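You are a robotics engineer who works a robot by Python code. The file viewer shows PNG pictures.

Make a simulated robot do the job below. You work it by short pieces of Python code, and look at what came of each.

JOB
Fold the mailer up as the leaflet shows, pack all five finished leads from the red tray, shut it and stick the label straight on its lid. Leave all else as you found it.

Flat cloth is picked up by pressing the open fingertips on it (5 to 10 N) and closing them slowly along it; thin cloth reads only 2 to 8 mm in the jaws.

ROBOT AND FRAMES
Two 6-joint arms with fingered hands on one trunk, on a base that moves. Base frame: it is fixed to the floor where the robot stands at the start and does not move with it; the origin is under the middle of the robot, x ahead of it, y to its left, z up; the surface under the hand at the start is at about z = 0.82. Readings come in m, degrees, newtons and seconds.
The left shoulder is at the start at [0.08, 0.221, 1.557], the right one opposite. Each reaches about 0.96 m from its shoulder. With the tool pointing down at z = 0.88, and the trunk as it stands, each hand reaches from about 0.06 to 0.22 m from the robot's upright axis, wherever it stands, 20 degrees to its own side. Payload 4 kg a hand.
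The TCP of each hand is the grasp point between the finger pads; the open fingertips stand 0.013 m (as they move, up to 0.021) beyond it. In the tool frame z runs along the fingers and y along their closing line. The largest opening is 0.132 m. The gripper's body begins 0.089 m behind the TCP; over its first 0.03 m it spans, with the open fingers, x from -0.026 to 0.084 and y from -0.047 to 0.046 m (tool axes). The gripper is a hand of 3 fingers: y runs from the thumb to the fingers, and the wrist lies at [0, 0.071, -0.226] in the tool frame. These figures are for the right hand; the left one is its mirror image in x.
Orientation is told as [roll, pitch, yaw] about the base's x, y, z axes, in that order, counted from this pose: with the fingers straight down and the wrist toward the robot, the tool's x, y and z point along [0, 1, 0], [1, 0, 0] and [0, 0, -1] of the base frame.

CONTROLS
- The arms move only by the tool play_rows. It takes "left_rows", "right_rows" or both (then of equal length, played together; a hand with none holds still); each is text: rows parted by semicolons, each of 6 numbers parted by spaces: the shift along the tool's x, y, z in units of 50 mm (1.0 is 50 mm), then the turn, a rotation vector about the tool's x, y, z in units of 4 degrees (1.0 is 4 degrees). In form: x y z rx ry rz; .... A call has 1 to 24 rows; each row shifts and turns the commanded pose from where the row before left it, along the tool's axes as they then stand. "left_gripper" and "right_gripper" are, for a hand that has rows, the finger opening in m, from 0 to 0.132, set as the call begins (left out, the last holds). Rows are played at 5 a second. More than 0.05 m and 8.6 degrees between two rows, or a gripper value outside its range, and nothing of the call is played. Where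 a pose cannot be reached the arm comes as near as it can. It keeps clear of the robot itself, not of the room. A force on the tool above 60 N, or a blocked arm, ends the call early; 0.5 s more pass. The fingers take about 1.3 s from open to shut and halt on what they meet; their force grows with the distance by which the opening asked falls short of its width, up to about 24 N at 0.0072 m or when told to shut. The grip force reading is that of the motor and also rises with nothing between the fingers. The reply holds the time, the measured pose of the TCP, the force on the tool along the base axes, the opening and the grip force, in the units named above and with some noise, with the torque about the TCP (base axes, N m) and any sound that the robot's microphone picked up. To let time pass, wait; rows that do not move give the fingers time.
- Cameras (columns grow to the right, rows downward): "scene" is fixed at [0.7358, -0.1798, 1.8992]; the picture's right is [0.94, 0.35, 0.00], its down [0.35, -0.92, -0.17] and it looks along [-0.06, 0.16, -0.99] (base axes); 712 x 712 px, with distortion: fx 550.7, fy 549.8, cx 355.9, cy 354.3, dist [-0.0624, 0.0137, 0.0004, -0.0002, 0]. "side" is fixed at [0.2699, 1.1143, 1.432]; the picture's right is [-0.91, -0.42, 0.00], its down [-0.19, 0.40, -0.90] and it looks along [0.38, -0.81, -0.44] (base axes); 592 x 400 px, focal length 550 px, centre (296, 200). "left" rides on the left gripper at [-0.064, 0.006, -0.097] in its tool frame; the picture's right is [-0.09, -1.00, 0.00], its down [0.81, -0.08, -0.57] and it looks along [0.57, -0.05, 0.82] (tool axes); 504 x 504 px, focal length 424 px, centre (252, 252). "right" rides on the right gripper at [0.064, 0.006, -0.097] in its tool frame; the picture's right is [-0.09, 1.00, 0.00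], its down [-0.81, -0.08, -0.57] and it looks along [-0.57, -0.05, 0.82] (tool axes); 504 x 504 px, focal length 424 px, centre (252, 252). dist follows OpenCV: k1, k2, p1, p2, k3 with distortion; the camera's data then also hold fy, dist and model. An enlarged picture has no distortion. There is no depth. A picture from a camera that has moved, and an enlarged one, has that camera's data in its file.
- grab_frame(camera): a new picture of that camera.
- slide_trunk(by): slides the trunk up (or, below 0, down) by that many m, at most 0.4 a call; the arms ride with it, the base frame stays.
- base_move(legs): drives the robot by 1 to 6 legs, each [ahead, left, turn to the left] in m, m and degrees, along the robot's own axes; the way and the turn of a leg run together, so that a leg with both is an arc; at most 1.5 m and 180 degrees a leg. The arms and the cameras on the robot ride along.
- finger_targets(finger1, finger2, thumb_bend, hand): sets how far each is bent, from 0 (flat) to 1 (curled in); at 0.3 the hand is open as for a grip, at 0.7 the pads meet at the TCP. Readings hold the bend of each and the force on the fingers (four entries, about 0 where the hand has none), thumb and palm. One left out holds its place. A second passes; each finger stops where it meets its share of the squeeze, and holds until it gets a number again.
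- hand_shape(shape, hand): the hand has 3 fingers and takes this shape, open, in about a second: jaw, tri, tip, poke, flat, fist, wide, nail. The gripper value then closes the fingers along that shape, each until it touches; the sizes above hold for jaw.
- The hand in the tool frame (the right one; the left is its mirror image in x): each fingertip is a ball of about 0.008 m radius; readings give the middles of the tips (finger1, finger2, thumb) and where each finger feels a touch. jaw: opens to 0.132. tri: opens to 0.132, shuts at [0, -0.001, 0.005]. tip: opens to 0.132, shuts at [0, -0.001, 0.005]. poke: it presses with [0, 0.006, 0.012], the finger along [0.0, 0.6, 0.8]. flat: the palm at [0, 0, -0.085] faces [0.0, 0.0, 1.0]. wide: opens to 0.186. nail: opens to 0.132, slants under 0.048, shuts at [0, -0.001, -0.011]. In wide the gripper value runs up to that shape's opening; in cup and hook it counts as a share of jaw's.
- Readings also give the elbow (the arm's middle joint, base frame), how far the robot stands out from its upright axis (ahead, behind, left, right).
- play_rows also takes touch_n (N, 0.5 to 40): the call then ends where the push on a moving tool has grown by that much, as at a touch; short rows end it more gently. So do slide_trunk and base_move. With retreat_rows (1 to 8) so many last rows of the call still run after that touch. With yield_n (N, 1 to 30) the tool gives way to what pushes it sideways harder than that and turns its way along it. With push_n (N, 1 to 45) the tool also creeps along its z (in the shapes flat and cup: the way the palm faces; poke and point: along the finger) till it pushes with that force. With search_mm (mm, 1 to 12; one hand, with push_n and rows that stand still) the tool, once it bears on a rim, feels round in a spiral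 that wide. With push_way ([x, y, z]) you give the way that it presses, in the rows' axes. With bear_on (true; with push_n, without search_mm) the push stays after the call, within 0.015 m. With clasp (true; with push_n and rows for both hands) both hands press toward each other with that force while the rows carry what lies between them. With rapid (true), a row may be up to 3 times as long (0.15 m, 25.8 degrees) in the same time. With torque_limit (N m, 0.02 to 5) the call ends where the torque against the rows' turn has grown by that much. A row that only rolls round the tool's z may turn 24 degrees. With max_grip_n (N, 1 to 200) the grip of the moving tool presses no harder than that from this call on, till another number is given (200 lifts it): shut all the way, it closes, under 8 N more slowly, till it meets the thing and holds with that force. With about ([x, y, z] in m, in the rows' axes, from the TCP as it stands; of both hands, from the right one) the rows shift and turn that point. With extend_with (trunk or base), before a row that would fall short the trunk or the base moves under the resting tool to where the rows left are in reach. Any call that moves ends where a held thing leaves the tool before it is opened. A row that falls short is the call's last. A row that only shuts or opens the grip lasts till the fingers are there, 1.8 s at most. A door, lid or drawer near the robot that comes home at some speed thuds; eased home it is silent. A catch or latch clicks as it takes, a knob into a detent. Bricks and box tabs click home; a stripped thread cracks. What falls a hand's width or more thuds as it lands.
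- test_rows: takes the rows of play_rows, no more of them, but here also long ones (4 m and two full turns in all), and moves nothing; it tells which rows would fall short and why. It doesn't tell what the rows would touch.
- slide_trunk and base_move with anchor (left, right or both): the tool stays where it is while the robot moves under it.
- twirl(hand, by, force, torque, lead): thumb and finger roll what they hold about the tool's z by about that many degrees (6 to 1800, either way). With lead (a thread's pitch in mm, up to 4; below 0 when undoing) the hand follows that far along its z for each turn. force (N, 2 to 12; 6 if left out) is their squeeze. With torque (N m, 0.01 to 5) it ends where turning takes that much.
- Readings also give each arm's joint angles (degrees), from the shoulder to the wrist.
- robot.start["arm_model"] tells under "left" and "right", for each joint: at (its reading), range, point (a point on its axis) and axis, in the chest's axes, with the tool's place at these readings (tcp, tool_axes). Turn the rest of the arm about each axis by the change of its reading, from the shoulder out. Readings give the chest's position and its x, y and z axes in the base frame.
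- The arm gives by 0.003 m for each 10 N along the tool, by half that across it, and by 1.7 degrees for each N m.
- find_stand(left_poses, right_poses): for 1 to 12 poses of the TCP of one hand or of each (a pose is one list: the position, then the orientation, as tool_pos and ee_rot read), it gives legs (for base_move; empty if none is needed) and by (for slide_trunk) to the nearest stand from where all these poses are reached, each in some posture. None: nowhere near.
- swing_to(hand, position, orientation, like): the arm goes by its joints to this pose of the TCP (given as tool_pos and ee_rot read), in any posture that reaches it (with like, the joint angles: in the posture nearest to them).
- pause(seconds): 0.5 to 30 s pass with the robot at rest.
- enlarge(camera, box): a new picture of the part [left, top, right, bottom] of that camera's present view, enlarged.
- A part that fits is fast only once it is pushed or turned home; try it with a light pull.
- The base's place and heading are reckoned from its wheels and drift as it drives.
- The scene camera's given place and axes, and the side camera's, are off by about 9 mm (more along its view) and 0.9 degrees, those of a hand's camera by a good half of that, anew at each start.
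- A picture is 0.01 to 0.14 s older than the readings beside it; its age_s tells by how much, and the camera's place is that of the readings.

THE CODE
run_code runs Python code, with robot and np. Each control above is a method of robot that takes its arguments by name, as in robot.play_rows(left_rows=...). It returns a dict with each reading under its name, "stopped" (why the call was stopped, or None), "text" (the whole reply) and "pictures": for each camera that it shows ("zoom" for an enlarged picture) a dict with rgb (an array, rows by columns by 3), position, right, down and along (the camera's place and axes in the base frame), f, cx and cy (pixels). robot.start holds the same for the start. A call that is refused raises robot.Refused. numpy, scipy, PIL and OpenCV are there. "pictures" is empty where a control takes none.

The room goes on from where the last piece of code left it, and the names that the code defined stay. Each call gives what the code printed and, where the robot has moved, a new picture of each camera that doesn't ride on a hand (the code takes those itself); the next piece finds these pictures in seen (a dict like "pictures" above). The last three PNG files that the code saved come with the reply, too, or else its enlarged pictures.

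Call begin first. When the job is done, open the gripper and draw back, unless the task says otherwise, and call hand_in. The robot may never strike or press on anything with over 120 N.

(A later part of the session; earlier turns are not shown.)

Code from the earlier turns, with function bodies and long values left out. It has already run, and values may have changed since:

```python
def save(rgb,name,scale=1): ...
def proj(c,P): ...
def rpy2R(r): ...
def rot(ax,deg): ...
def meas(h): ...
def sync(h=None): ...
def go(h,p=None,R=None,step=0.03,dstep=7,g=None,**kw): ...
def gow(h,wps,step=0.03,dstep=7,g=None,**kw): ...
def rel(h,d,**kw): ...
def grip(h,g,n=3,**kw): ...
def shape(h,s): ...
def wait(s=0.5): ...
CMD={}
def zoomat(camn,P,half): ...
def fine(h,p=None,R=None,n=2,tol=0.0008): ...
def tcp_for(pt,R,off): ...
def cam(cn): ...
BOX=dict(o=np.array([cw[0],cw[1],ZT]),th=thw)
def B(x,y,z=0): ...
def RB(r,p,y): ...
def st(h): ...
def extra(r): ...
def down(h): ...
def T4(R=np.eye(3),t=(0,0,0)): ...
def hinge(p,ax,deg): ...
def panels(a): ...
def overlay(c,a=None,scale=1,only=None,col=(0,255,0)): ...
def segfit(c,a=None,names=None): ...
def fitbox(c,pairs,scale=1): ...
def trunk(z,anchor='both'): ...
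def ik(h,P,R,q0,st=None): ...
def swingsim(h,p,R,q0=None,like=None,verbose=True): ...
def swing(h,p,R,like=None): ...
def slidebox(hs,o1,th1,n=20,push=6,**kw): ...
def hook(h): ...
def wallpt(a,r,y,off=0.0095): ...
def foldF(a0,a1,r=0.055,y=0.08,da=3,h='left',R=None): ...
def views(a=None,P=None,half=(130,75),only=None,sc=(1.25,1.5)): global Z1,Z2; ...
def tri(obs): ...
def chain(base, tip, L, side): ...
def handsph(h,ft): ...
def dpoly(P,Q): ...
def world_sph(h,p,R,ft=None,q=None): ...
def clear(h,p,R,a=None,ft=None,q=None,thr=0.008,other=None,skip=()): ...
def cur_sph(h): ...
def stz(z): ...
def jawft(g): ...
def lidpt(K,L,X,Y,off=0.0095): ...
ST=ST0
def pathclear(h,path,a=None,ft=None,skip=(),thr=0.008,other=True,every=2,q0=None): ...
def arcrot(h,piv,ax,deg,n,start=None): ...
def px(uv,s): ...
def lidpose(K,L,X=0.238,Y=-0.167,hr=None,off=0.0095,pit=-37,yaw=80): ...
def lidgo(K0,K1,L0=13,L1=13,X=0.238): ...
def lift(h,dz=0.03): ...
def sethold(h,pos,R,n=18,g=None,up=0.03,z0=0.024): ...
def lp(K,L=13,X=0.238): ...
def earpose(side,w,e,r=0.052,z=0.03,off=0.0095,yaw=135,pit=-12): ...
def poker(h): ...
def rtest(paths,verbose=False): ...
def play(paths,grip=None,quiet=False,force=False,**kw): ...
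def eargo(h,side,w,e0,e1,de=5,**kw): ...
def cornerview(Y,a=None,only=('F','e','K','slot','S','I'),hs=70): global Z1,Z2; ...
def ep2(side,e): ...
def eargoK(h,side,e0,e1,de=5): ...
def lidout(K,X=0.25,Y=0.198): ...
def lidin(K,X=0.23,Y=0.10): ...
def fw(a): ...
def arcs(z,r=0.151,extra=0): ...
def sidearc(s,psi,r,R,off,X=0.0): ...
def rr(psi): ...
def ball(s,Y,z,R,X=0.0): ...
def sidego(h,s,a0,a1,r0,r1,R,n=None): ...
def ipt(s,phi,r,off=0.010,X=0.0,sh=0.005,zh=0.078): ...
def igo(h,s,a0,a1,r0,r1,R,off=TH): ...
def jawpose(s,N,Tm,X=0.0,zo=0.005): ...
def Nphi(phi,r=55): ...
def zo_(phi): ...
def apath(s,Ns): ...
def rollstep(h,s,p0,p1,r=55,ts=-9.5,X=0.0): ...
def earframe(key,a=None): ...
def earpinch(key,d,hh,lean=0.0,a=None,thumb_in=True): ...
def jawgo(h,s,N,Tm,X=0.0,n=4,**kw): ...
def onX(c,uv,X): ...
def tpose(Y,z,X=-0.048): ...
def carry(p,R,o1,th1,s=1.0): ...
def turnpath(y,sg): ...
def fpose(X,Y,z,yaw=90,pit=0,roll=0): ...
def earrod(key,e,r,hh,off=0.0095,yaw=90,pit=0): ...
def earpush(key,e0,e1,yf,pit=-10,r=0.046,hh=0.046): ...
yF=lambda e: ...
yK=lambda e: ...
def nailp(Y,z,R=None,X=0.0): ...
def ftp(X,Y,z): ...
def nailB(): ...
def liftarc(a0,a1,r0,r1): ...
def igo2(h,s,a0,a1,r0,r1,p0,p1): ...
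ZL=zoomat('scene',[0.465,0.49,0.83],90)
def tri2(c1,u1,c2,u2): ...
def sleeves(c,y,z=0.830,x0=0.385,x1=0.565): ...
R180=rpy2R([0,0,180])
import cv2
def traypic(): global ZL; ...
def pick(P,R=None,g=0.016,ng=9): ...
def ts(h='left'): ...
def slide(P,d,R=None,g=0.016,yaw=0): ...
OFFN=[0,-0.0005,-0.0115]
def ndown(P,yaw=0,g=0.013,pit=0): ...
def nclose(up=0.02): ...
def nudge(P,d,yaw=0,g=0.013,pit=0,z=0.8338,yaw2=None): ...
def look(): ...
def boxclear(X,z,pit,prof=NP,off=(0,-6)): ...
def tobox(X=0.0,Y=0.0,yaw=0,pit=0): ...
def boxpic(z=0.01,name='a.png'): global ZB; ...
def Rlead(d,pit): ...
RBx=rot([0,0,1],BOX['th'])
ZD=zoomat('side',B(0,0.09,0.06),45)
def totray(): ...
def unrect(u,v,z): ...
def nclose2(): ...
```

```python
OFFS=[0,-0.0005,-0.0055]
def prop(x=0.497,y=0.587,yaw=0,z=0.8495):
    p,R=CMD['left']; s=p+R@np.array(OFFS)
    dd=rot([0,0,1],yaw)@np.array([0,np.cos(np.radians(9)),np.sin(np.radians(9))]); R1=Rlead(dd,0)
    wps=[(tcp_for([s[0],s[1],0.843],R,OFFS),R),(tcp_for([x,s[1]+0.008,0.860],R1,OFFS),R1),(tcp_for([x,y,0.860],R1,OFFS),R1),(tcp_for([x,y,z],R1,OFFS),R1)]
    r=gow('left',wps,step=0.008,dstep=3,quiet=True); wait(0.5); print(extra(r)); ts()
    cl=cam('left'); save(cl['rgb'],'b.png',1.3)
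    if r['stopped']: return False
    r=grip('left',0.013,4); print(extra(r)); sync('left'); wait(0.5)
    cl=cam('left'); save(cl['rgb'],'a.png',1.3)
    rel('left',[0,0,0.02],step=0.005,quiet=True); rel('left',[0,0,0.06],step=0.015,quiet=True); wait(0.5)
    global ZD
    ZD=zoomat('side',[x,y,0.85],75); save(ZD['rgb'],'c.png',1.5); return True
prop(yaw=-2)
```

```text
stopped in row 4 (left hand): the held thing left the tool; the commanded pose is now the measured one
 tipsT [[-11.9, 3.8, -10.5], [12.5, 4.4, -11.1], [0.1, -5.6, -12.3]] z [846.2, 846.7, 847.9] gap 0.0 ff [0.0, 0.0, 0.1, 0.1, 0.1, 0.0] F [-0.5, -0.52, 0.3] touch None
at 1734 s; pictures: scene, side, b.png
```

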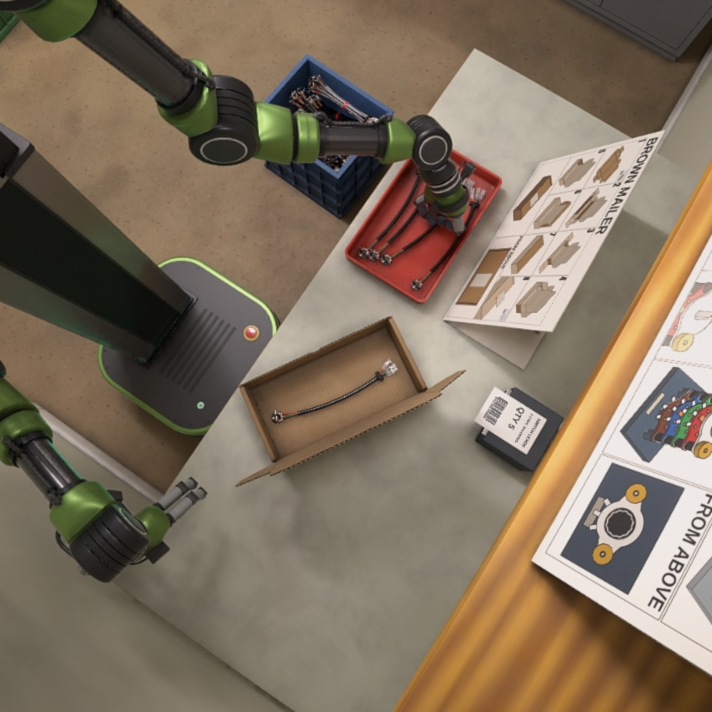

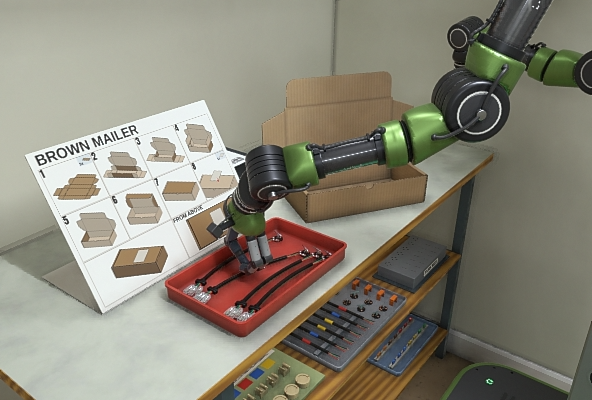

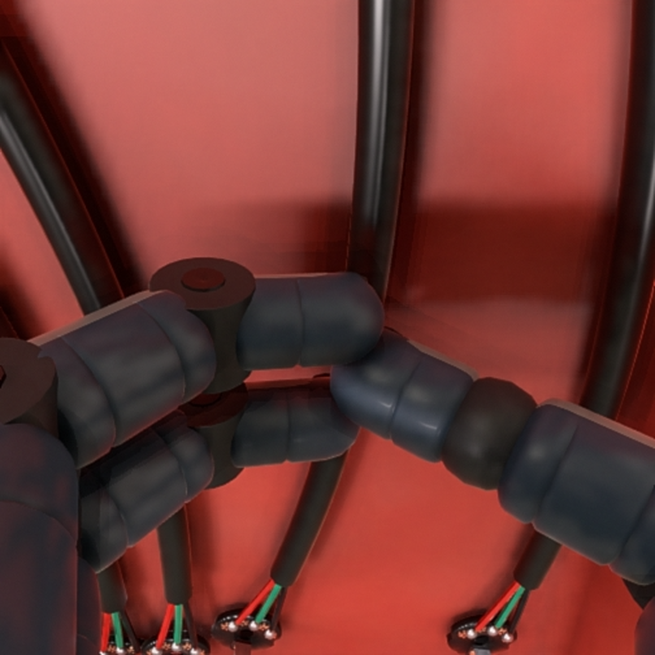

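```python
def npinch(P,yaw,pit=4,g=0.012,press=7,ng=3.5):
    R=rot([0,0,1],yaw)@rpy2R([0,pit,180])
    grip('left',g,5,max_grip_n=5); sync('left')
    wps=[(tcp_for([P[0],P[1],0.850],R,OFFN),R)]
    if meas('left')[0][2]>0.87: wps=[(tcp_for([P[0],P[1],0.89],R,OFFN),R)]+wps
    gow('left',wps,quiet=True); fine('left')
    r=go('left',tcp_for([P[0],P[1],0.828],R,OFFN),R,step=0.002,touch_n=2,quiet=True); wait(0.5); sync('left')
    pw=(meas('left')[1].T@np.array([0,0,-1.0])).round(3).tolist()
    r=play({'left':[CMD['left']]*7},push_n=press,push_way=pw,quiet=True); sync('left'); ts(); print(meas('left')[0])
    r=play({'left':[CMD['left']]*9},grip={'left':0.0},max_grip_n=ng,push_n=press,push_way=pw,quiet=True); sync('left'); ts(); print(meas('left')[0],extra(r))
    cl=cam('left'); save(cl['rgb'],'a.png',1.3)
npinch([0.4975,0.497],-11)
```

```text
tipsT [[-11.5, 13.1, -10.7], [11.9, 14.3, -11.3], [-0.1, -14.2, -12.0]] z [830.3, 831.0, 833.6] gap 0.0123 ff [2.6, 2.3, 0.1, 0.0, 2.0, 0.0] F [-0.41, 0.93, 7.1] touch [[-0.0126, 0.014, -0.0044], [0.0106, 0.0138, -0.0034], [-0.0028, -0.0135, -0.0013]]
[0.4975 0.4983 0.8206]
 tipsT [[-12.7, 9.4, -11.2], [11.5, 8.6, -10.7], [-0.2, -11.9, -12.2]] z [830.9, 830.7, 833.5] gap 0.0049 ff [2.3, 2.4, 0.0, 0.0, 7.0, 0.0] F [0.73, -0.97, 6.3] touch [[-0.0121, 0.0056, -0.0073], [0.0121, 0.006, -0.0062], [-0.0022, -0.008, -0.0043]]
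[0.498  0.4983 0.8205]
at 1747 s; pictures: scene, side, a.png
```

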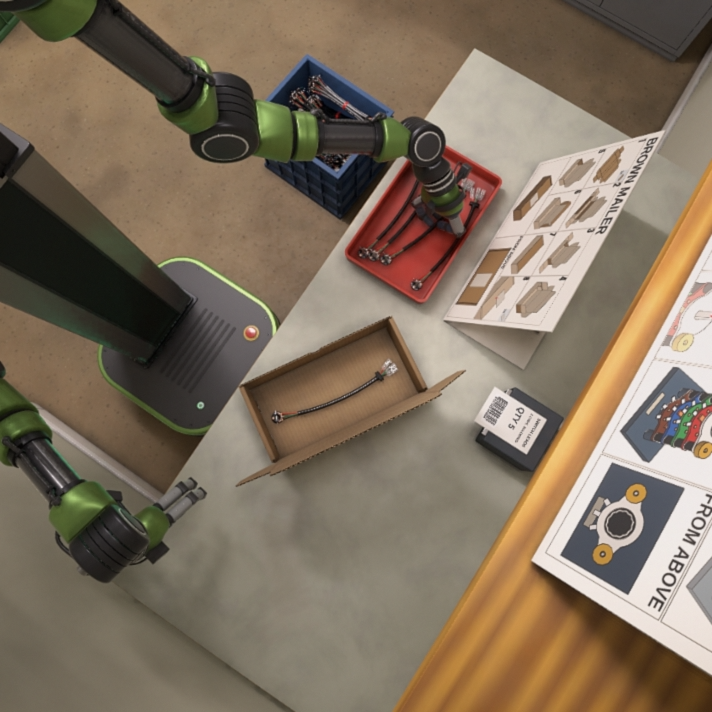

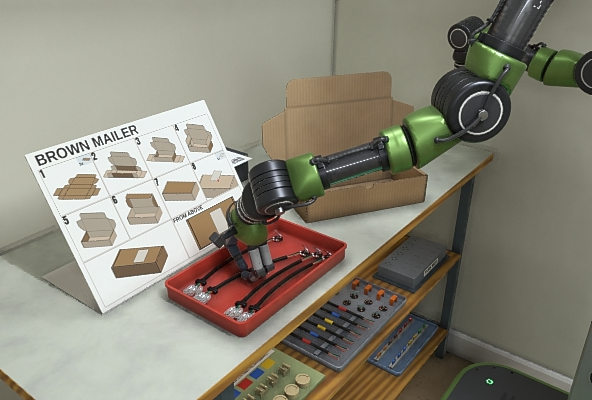

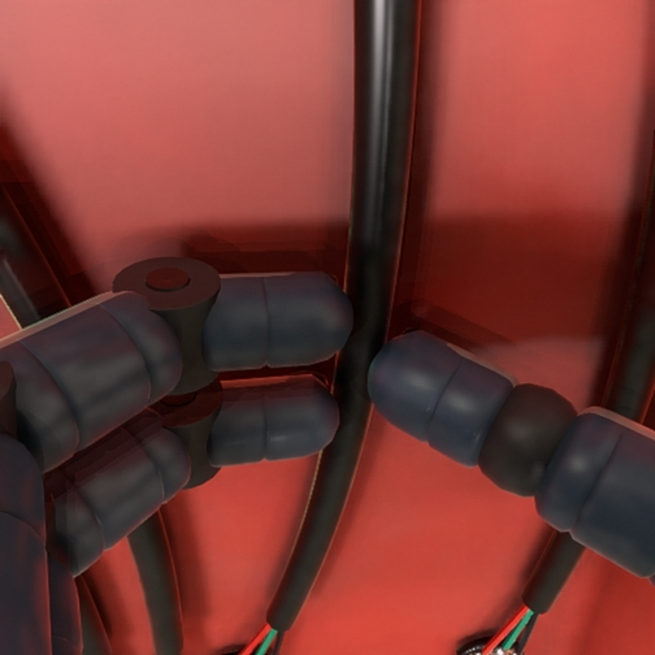

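```python
r=rel('left',[0,0,0.025],step=0.005,quiet=True); wait(0.5); print(extra(r)); ts()
for i in range(3): wait(1.0); ts()
cl=cam('left'); save(cl['rgb'],'a.png',1.3)
```

```text
tipsT [[-12.6, 9.6, -10.8], [12.6, 9.3, -11.2], [0.1, -11.3, -12.3]] z [852.9, 853.6, 855.9] gap 0.004 ff [1.0, 1.1, 0.0, 0.0, 2.2, 0.0] F [0.51, 0.01, -0.6] touch [[-0.0114, 0.0034, -0.008], [0.012, 0.0032, -0.0076], [-0.0002, -0.0055, -0.0085]]
 tipsT [[-12.6, 9.6, -10.8], [12.6, 9.3, -11.2], [0.1, -11.3, -12.3]] z [852.8, 853.5, 855.8] gap 0.004 ff [1.1, 1.1, 0.0, 0.0, 2.3, 0.0] F [-0.57, 0.28, -0.4] touch [[-0.0117, 0.0033, -0.008], [0.0126, 0.0032, -0.0079], [-0.0004, -0.0055, -0.0084]]
 tipsT [[-12.6, 9.6, -10.8], [12.6, 9.3, -11.2], [0.1, -11.3, -12.3]] z [852.8, 853.5, 855.8] gap 0.004 ff [1.1, 1.1, 0.0, 0.0, 2.3, 0.0] F [0.47, -0.72, -0.8] touch [[-0.0127, 0.0026, -0.008], [0.0121, 0.0033, -0.0079], [-0.0001, -0.0051, -0.0086]]
 tipsT [[-12.6, 9.6, -10.8], [12.6, 9.3, -11.2], [0.1, -11.3, -12.3]] z [852.8, 853.5, 855.8] gap 0.004 ff [1.2, 1.0, 0.0, 0.0, 2.3, 0.1] F [-0.98, -0.22, -0.1] touch [[-0.0118, 0.0029, -0.0077], [0.0118, 0.0033, -0.0078], [-0.0004, -0.0054, -0.0072]]
at 1752 s; pictures: scene, side, a.png
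```

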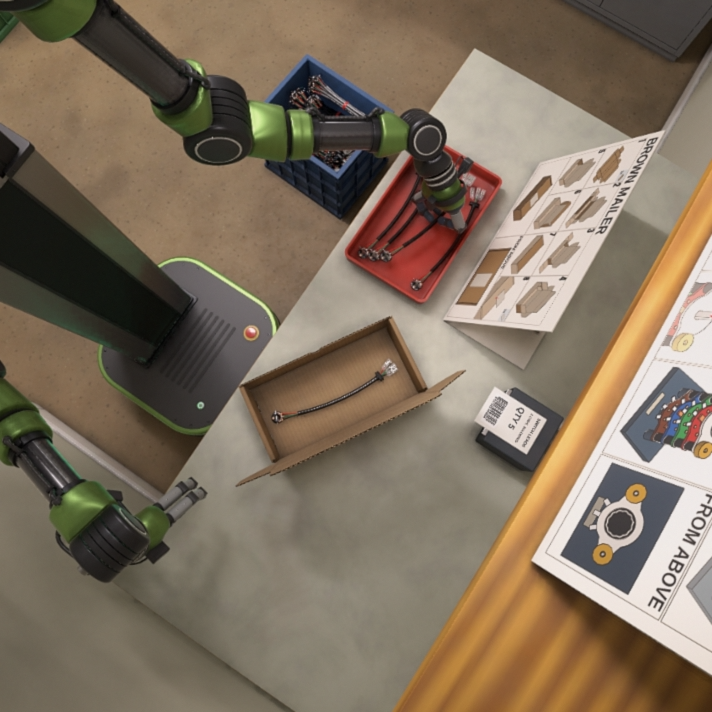

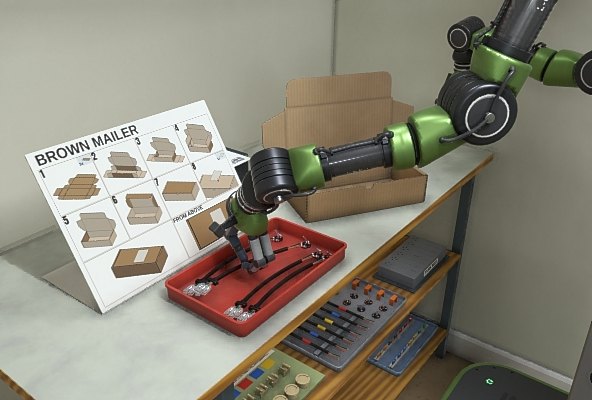

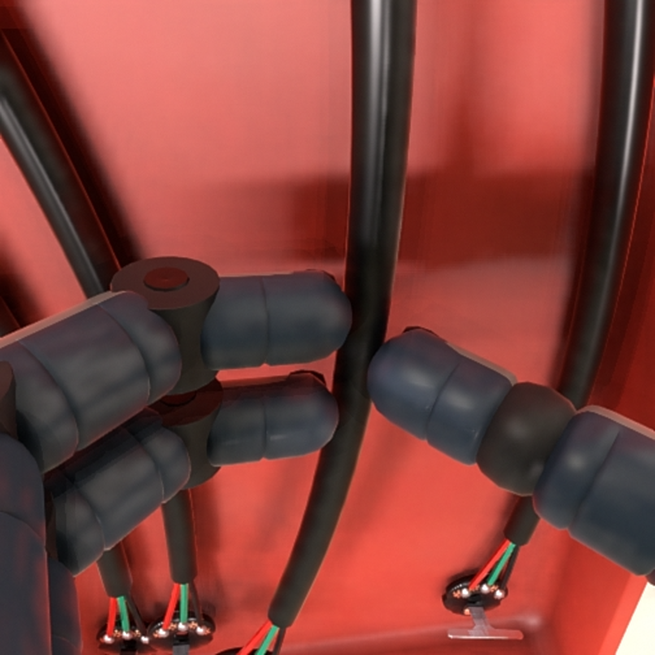

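```python
OFFS=[0,-0.001,-0.006]
def prop(x=0.497,y=0.587,yaw=0,z=0.8495):
    p,R=CMD['left']; s=p+R@np.array(OFFS)
    dd=rot([0,0,1],yaw)@np.array([0,np.cos(np.radians(9)),np.sin(np.radians(9))]); R1=Rlead(dd,4)
    wps=[(tcp_for([s[0],s[1],max(s[2],0.843)],R,OFFS),R),(tcp_for([x,s[1]+0.008,0.860],R1,OFFS),R1),(tcp_for([x,y,0.860],R1,OFFS),R1),(tcp_for([x,y,z],R1,OFFS),R1)]
    r=gow('left',wps,step=0.007,dstep=2.5,quiet=True); wait(0.5); print(extra(r)); ts()
    cl=cam('left'); save(cl['rgb'],'b.png',1.3)
    if r['stopped']: return False
    r=grip('left',0.013,4); print(extra(r)); sync('left'); wait(0.5)
    cl=cam('left'); save(cl['rgb'],'a.png',1.3)
    rel('left',[0,0,0.02],step=0.005,quiet=True); rel('left',[0,0,0.07],step=0.015,quiet=True); wait(0.5)
    global ZD
    ZD=zoomat('side',[x,y,0.85],75); save(ZD['rgb'],'c.png',1.5); return True
prop(yaw=-2)
```

```text
stopped in row 20 (left hand): the held thing left the tool; the commanded pose is now the measured one
 tipsT [[-11.8, 5.7, -12.6], [12.7, 4.2, -10.6], [0.2, -6.9, -12.6]] z [865.2, 859.4, 864.1] gap 0.0001 ff [0.0, 0.0, 0.0, 0.0, 0.0, 0.0] F [0.65, -0.16, 0.1] touch None
at 1757 s; pictures: scene, side, b.png
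```

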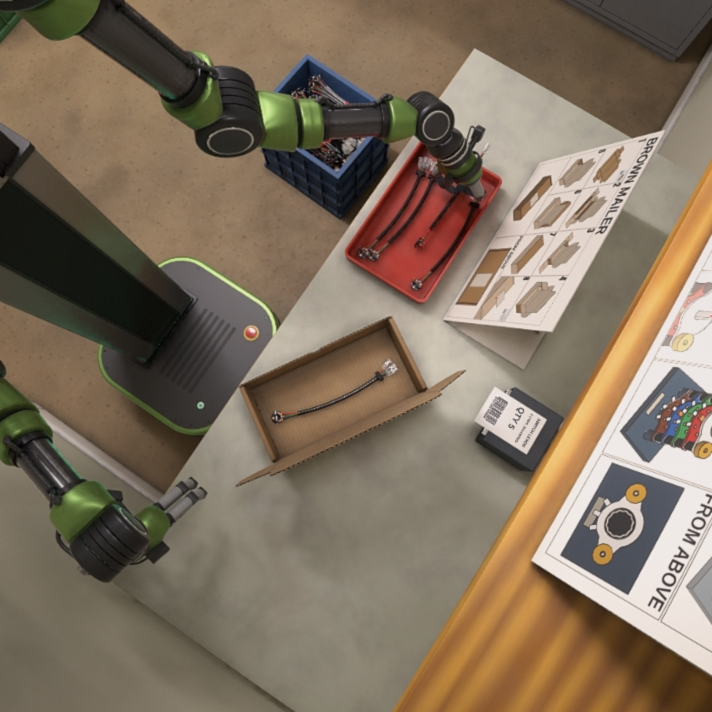

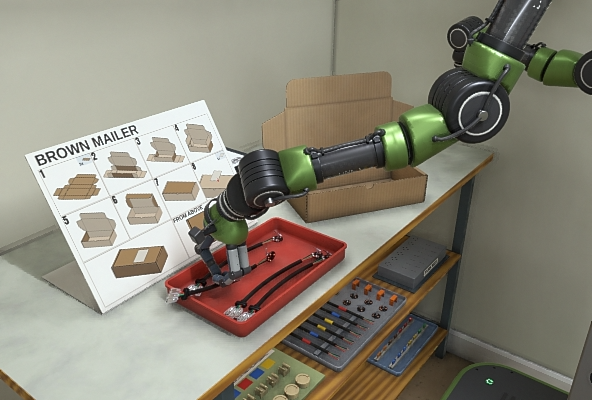

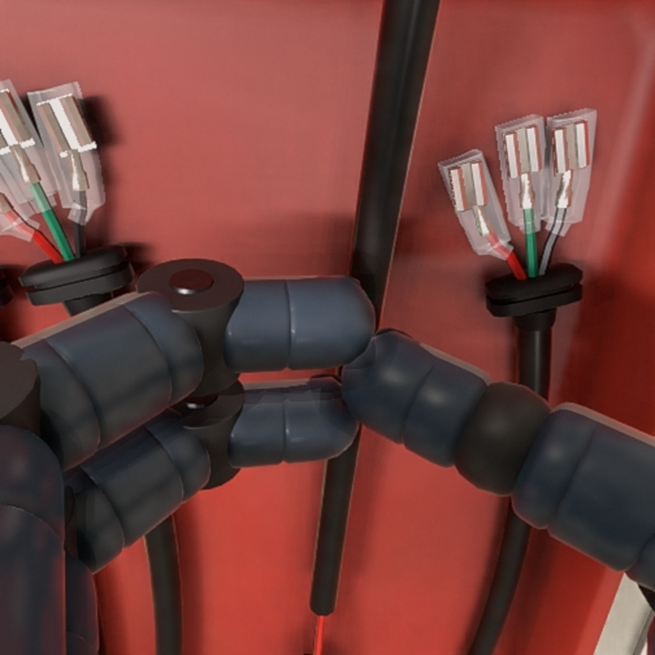

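```python
rel('left',[0,0,0.09],step=0.015,quiet=True); wait(0.5)
shape('left','jaw'); grip('left',0.02,7); sync('left')
gow('left',[(np.array([0.46,0.33,1.02]),rot([0,0,1],-15)@R180)],quiet=True); wait(0.5)
ZS=zoomat('scene',[0.49,0.57,0.84],70); save(ZS['rgb'],'a.png',1.2)
ZD=zoomat('side',[0.49,0.57,0.84],55); save(ZD['rgb'],'c.png',1.5)
```

```text
at 1767 s; pictures: scene, side, a.png, c.png
```

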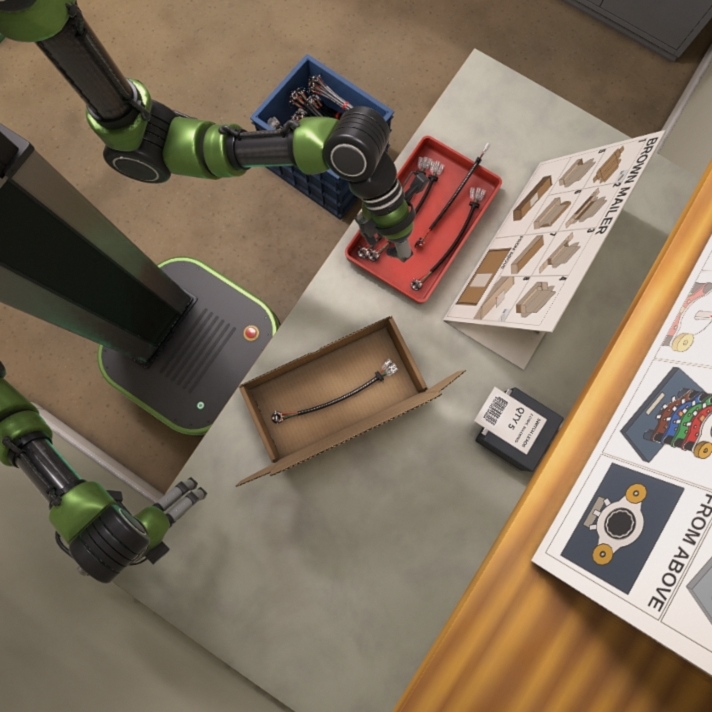

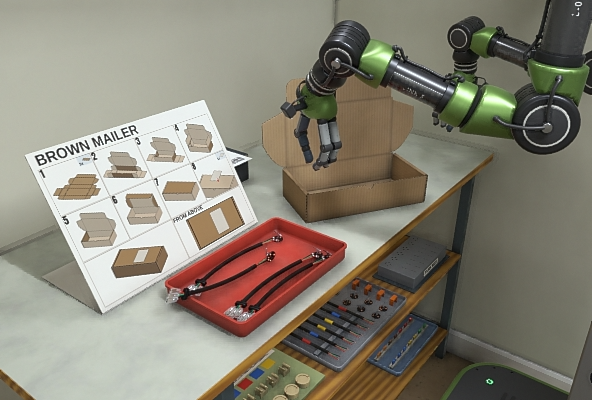

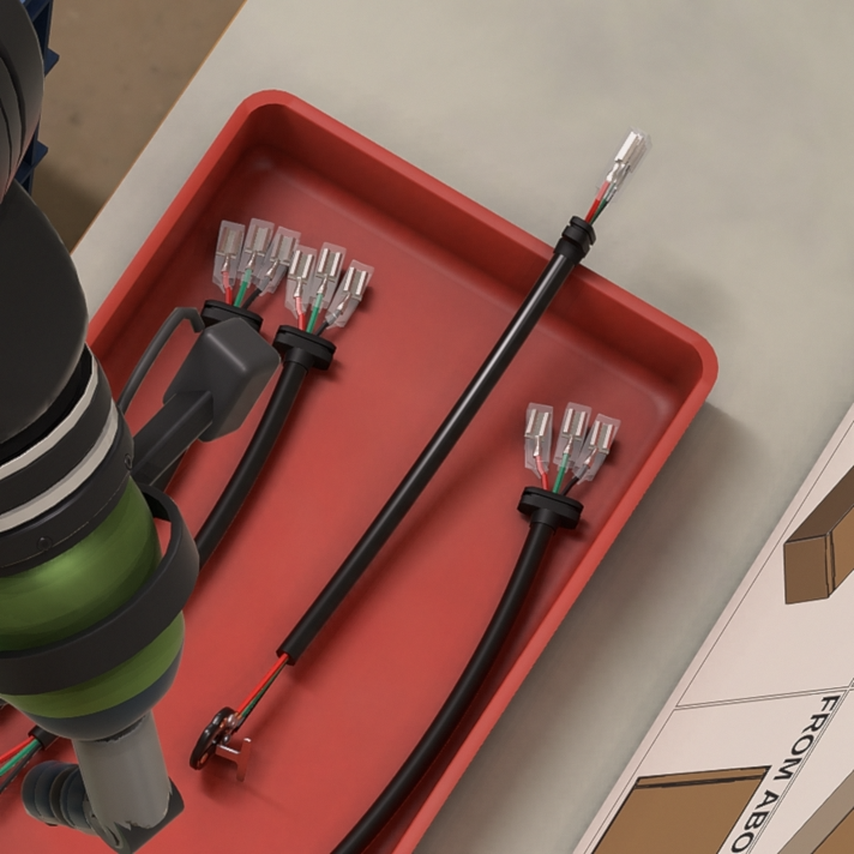

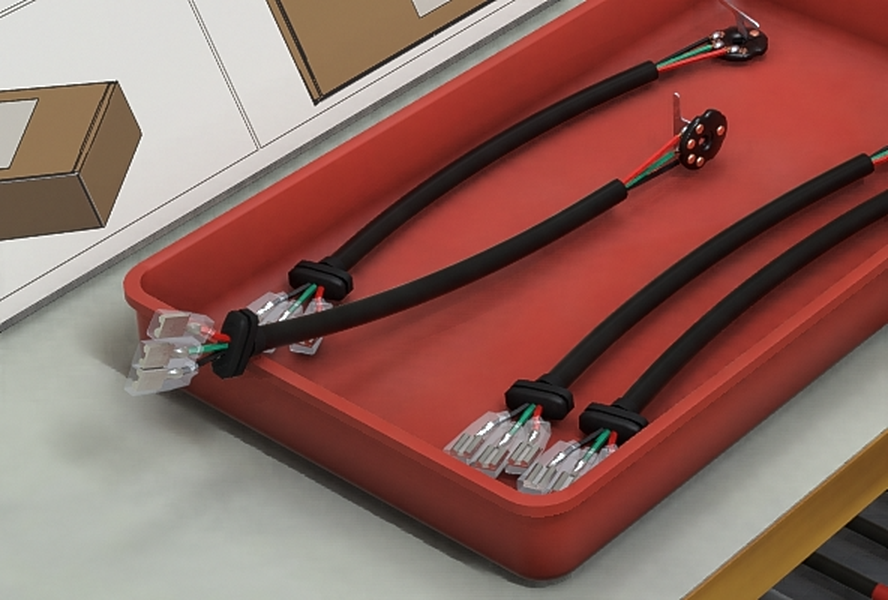

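```python
def tr(a,b,sa=1.2,sb=1.5):
    r=tri2(ZS,np.array(a)/sa,ZD,np.array(b)/sb); return r[0],r[1]
A0,e0=tr((286,658),(622,188)); A1,e1=tr((570,255),(257,338)); H0,e2=tr((213,738),(703,140)); C0,e3=tr((637,133),(140,360))
print(A0,A1,H0,C0,e0,e1,e2,e3,np.linalg.norm(A1-A0))
# reference: lead 2's sleeve end on the floor
print('ref',tr((293,365),(630,400)))
def match(sc_pts,sd_pts,n=7):
    sc_pts=np.array(sc_pts,float); sd_pts=np.array(sd_pts,float)
    f=lambda P,t:np.array([np.polyval(np.polyfit(np.linspace(0,1,len(P)),P[:,k],min(2,len(P)-1)),t) for k in (0,1)]).T
    out=[]
    for a in f(sc_pts,np.linspace(0,1,n)):
        best=min((tr(a,b) for b in f(sd_pts,np.linspace(-0.1,1.1,240))),key=lambda x:x[1]); out.append(best[0])
    return np.array(out)
M=match([(286,658),(427,464),(570,255)],[(622,188),(445,281),(257,338)]); print(M.round(4))
```

```text
[0.4938 0.4749 0.8342] [0.5006 0.6437 0.8616] [0.4886 0.435  0.8368] [0.4998 0.6875 0.8781] 0.0011004475749014108 0.002387342541904691 0.0005616091284073372 0.002349362732918107 0.17106368764858712
ref (array([0.4272, 0.5656, 0.8277]), np.float64(0.025127923866408178))
[[0.4942 0.4757 0.8333]
 [0.4956 0.5048 0.8331]
 [0.497  0.5336 0.835 ]
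 [0.4981 0.562  0.839 ]
 [0.4994 0.5903 0.8445]
 [0.5004 0.6179 0.8519]
 [0.5014 0.6448 0.861 ]]
at 1767 s; pictures: none, as the robot has not moved
```

```python
def deep(S,d,pit,g=0.016,off=(0,-0.0005,0.0025),ng=5):
    Rg=Rlead(d,pit); pg=tcp_for(S,Rg,off); pa=pg-Rg[:,2]*0.03
    wps=[(pa+[0,0,0.07],Rg),(pa,Rg)]
    gow('left',wps,g=g,quiet=True); fine('left')
    cl=cam('left'); im=cl['rgb'].copy()
    for t in proj(cl,np.array([S+np.array(d)/np.linalg.norm(d)*k for k in (-0.03,0,0.03)])): cv2.circle(im,tuple(np.int32(t+[13,11])),3,(255,0,255),-1)
    save(im,'a.png',1.3)
    r=go('left',pg,Rg,step=0.003,touch_n=2.5,quiet=True); wait(0.5); print(extra(r)); ts()
    r=grip('left',0.0,8,max_grip_n=ng); ts(); print(extra(r))
    cl=cam('left'); save(cl['rgb'],'b.png',1.3)
deep(np.array([0.4980,0.573,0.8410]),[0.04,1,0.195],-12)
```

```text
tipsT [[-11.8, 16.2, 6.1], [12.0, 15.6, 5.3], [0.1, -17.4, 4.0]] z [844.9, 841.0, 837.8] gap 0.015 ff [0.0, 0.0, 0.0, 0.0, 0.0, 0.0] F [0.34, -0.13, -0.6] touch None
 tipsT [[-11.6, 9.5, 4.1], [11.6, 10.3, 5.3], [-0.4, -12.4, 4.4]] z [845.4, 840.0, 838.5] gap 0.0047 ff [2.9, 2.6, 0.0, 0.1, 5.4, 0.0] F [0.41, -0.93, -0.4] touch [[-0.0101, 0.004, 0.0038], [0.012, 0.0036, 0.0048], [0.0003, -0.0057, 0.004]]
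at 1778 s; pictures: scene, side, a.png, b.png
```

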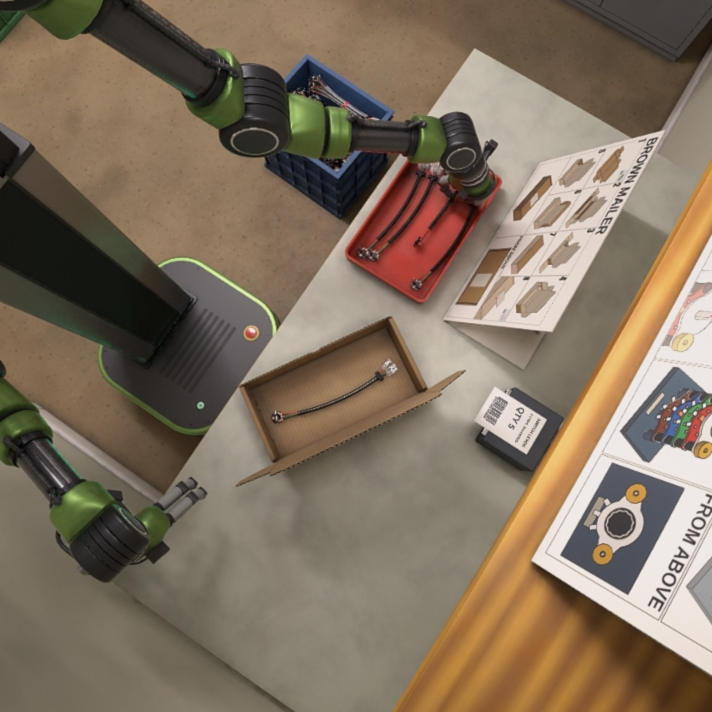

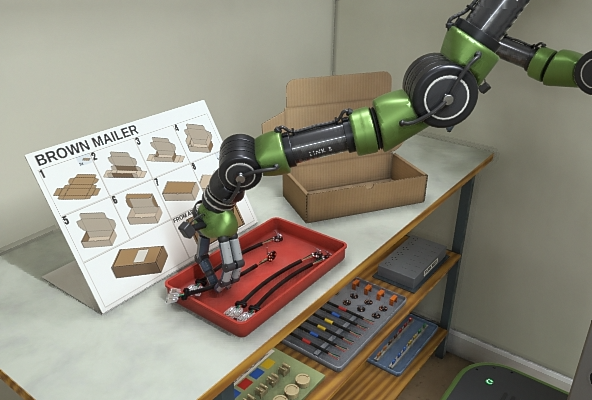

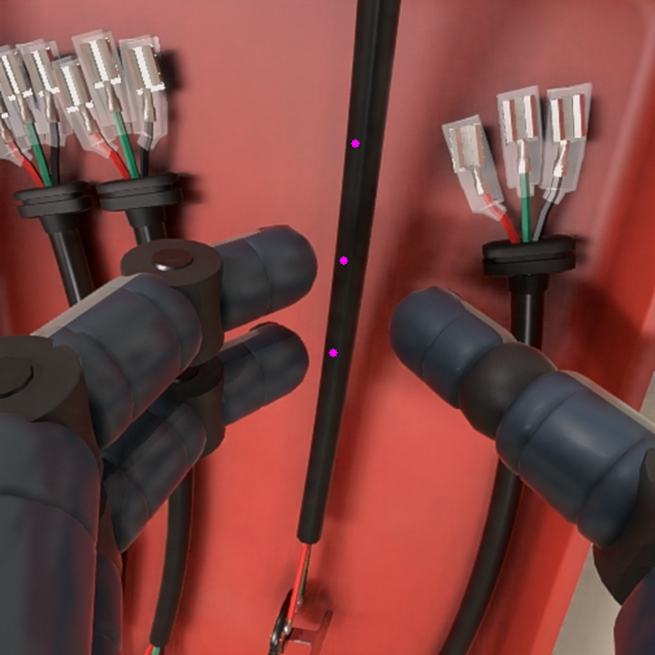

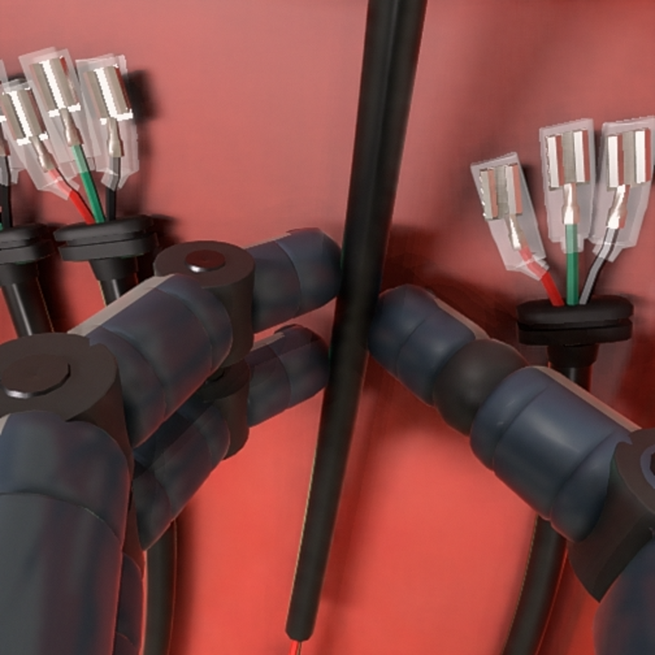

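```python
OFFS=[0,-0.001,0.004]
def tobox(X=0.0,Y=0.0,yaw=0,pit=0):
    p,R=CMD['left']; s=p+R@np.array(OFFS)
    r=gow('left',[(tcp_for([s[0],s[1],s[2]+0.03],R,OFFS),R)],step=0.007,quiet=True); wait(1.0); print(extra(r)); ts()
    if r['stopped']: return False
    R1=rot([0,0,1],-15)@R180; R2=RB(0,pit,180+yaw)
    wps=[(tcp_for([0.485,0.50,0.915],R180,OFFS),R180),(tcp_for([0.485,0.36,0.94],R1,OFFS),R1),(tcp_for(B(0,0.12,0.122),RB(0,0,180+yaw),OFFS),RB(0,0,180+yaw)),(tcp_for(B(X,Y,0.115),R2,OFFS),R2)]
    r=gow('left',wps,step=0.016,dstep=4,quiet=True); wait(0.5); print(extra(r)); ts(); print(ST['left_joint angles'])
    return not r['stopped']
if tobox(-0.002,0.017,0,14):
    boxpic(0.12); cl=cam('left'); save(cl['rgb'],'b.png',1.3)
    Z=zoomat('side',B(0,0,0.08),70); save(Z['rgb'],'c.png',1.5)
```

```text
tipsT [[-11.6, 9.5, 4.1], [11.6, 10.3, 5.3], [-0.4, -12.4, 4.4]] z [874.6, 869.2, 867.7] gap 0.0047 ff [2.9, 2.5, 0.0, 0.1, 5.5, 0.1] F [0.88, 0.19, 0.0] touch [[-0.01, 0.004, 0.0037], [0.0131, 0.0044, 0.0045], [-0.0005, -0.0047, 0.0042]]

 tipsT [[-12.4, 10.0, 5.7], [12.4, 10.4, 4.6], [-0.3, -10.7, 3.6]] z [931.2, 932.1, 938.2] gap 0.004 ff [3.3, 2.9, 0.1, 0.0, 5.9, 0.0] F [-0.76, -0.27, 0.2] touch [[-0.011, 0.0039, 0.004], [0.0119, 0.0048, 0.0037], [-0.0005, -0.0051, 0.0048]]
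[-9.2, -7.0, 0.0, 100.9, 25.9, -44.9, 147.2]
at 1789 s; pictures: scene, side, a.png, b.png, c.png
```

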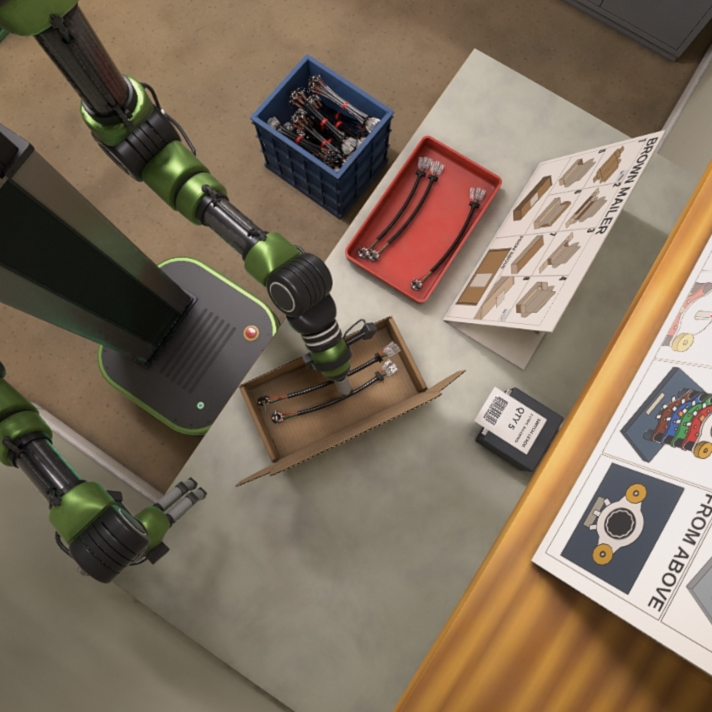

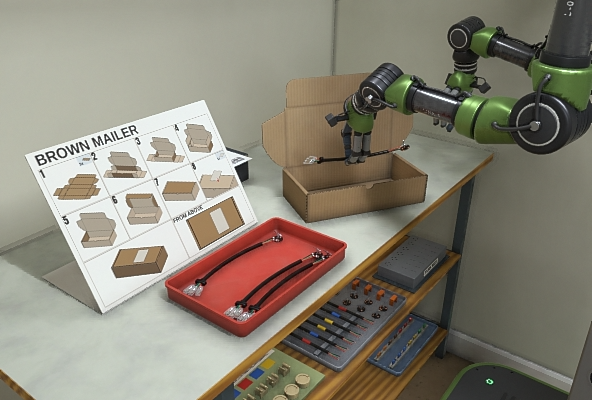

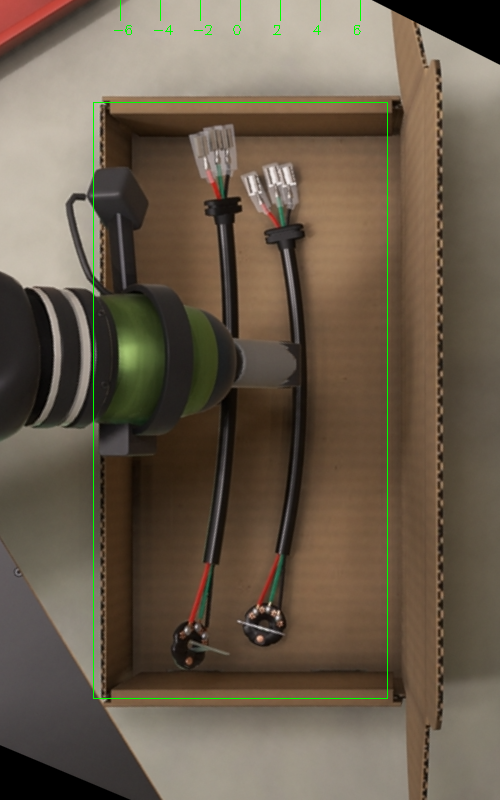

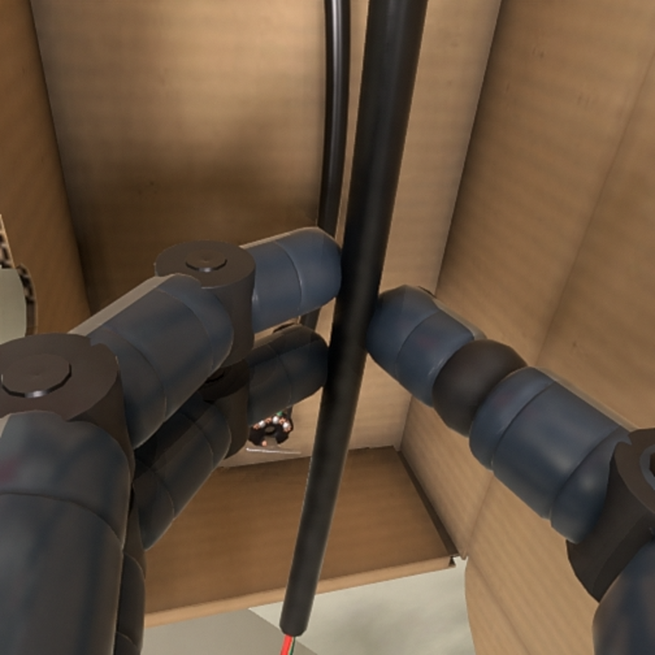

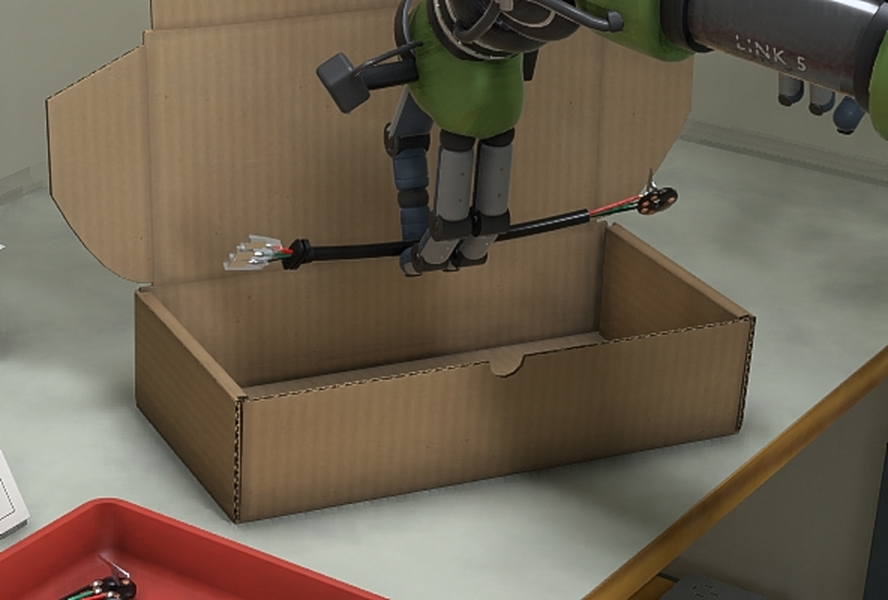

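```python
def lay(X,Y,pit,yaw=0,z=0.016,g=0.012):
    R2=RB(0,pit,180+yaw)
    r=gow('left',[(tcp_for(B(X,Y,0.04),R2,OFFS),R2)],step=0.012,dstep=3,quiet=True); print(extra(r)); fine('left')
    r=gow('left',[(tcp_for(B(X,Y,z),R2,OFFS),R2)],step=0.003,touch_n=2.5,quiet=True); wait(0.5); print(extra(r)); ts()
    r=grip('left',g,5); print(extra(r)); sync('left'); wait(0.5)
    cl=cam('left'); save(cl['rgb'],'b.png',1.3); boxpic(0.007); st('left')
lay(-0.003,0.017,14,yaw=2,z=0.017)
```

```text
tipsT [[-12.4, 10.0, 5.7], [11.7, 10.0, 6.3], [-0.2, -12.1, 3.8]] z [833.1, 832.6, 840.4] gap 0.0024 ff [2.7, 3.3, 0.0, 0.0, 5.9, 0.1] F [0.39, 0.09, -0.3] touch [[-0.0126, 0.0034, 0.0046], [0.0116, 0.0046, 0.0036], [-0.0007, -0.0052, 0.0044]]

l tips [[-19.2, 28.5, 12.0], [-17.7, 5.0, 13.3], [11.2, 18.2, 20.3]] F [-0.2 -0.4  0.4] ff [1.7, 0.0, 0.0, 0.1, 0.1, 0.1] touch [[-16.4, 29.7, 3.6], None, None]
at 1798 s; pictures: scene, side, b.png, a.png
```

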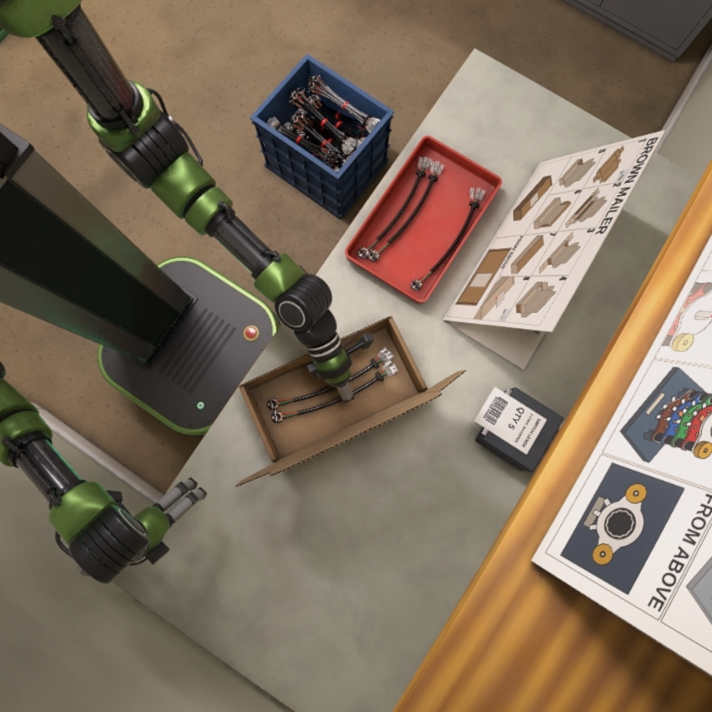

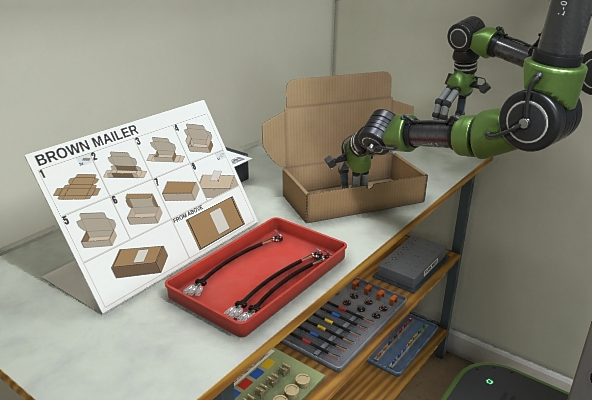

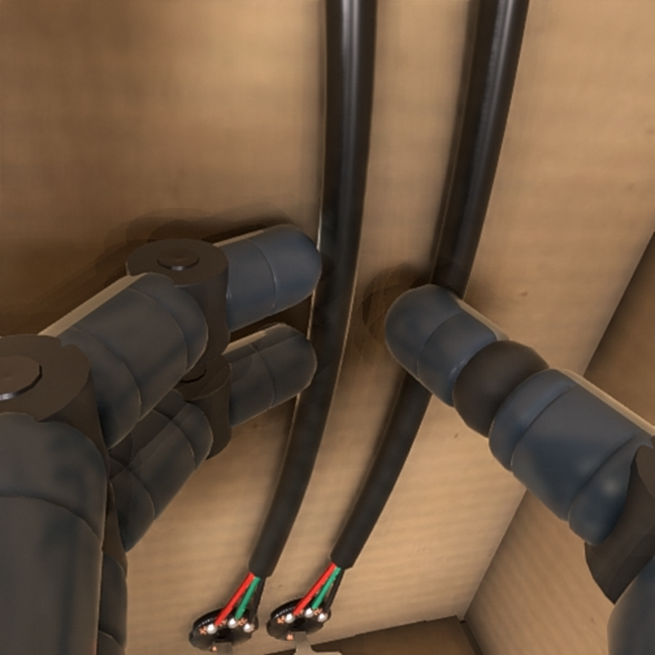

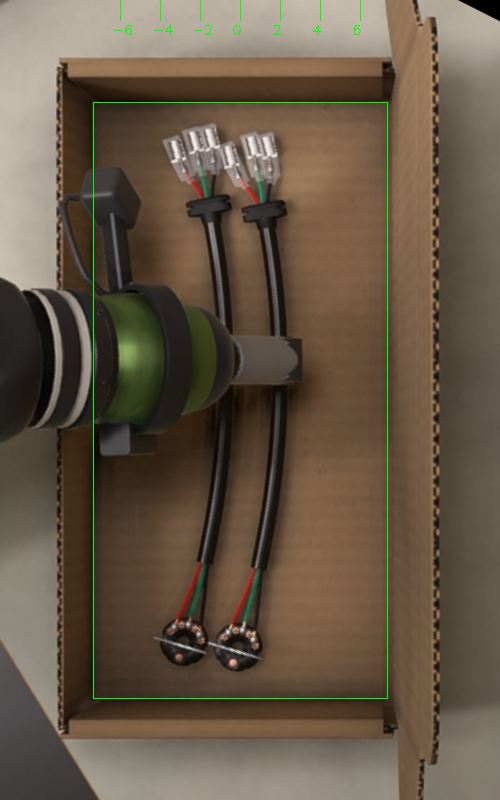

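```python
OFFF=[0,0.014,0.0055]
def pushback(X0,X1,Y,p0=14,p1=24,z=0.0138):
    wps=[(tcp_for(B(X0,Y,z),RB(0,p0,180),OFFF),RB(0,p0,180)),(tcp_for(B(X1,Y,z-0.0008),RB(0,p1,180),OFFF),RB(0,p1,180))]
    r=gow('left',wps,step=0.002,dstep=1,touch_n=2.5,quiet=True); wait(0.5); print(extra(r)); st('left')
    p,R=CMD['left']; go('left',p+RBx@np.array([-0.003,0,0.002]),R,quiet=True)
    rel('left',[0,0,0.03],step=0.008,quiet=True)
    gow('left',[(B(0,0,0.11),RB(0,10,180))],quiet=True)
pushback(-0.018,0.019,0.015)
totray(); boxpic(0.007,'b.png')
```

```text
stopped in row 6 (left hand): the force on the tool changed by as much as was asked; the commanded pose now lies on the row's line, as far along as the tool got
l tips [[-15.1, 25.0, 12.6], [-14.3, 1.5, 13.8], [14.9, 13.7, 21.4]] F [0.6 0.4 1.3] ff [0.4, 0.0, 0.0, 0.0, 0.0, 0.0] touch [[-12.0, 21.6, 3.2], None, None]
0.42 [0.4192, 0.4414, 0.5479]
0.487 [0.4225, 0.4482, 0.5533]
0.555 [0.4152, 0.4431, 0.5481]
0.44 [0.4195, 0.4427, 0.5488]
0.46 [0.4205, 0.445, 0.5506]
0.48 [0.4208, 0.446, 0.5513]
0.5 [0.4201, 0.446, 0.551]
at 1808 s; pictures: scene, side, a.png, b.png
```

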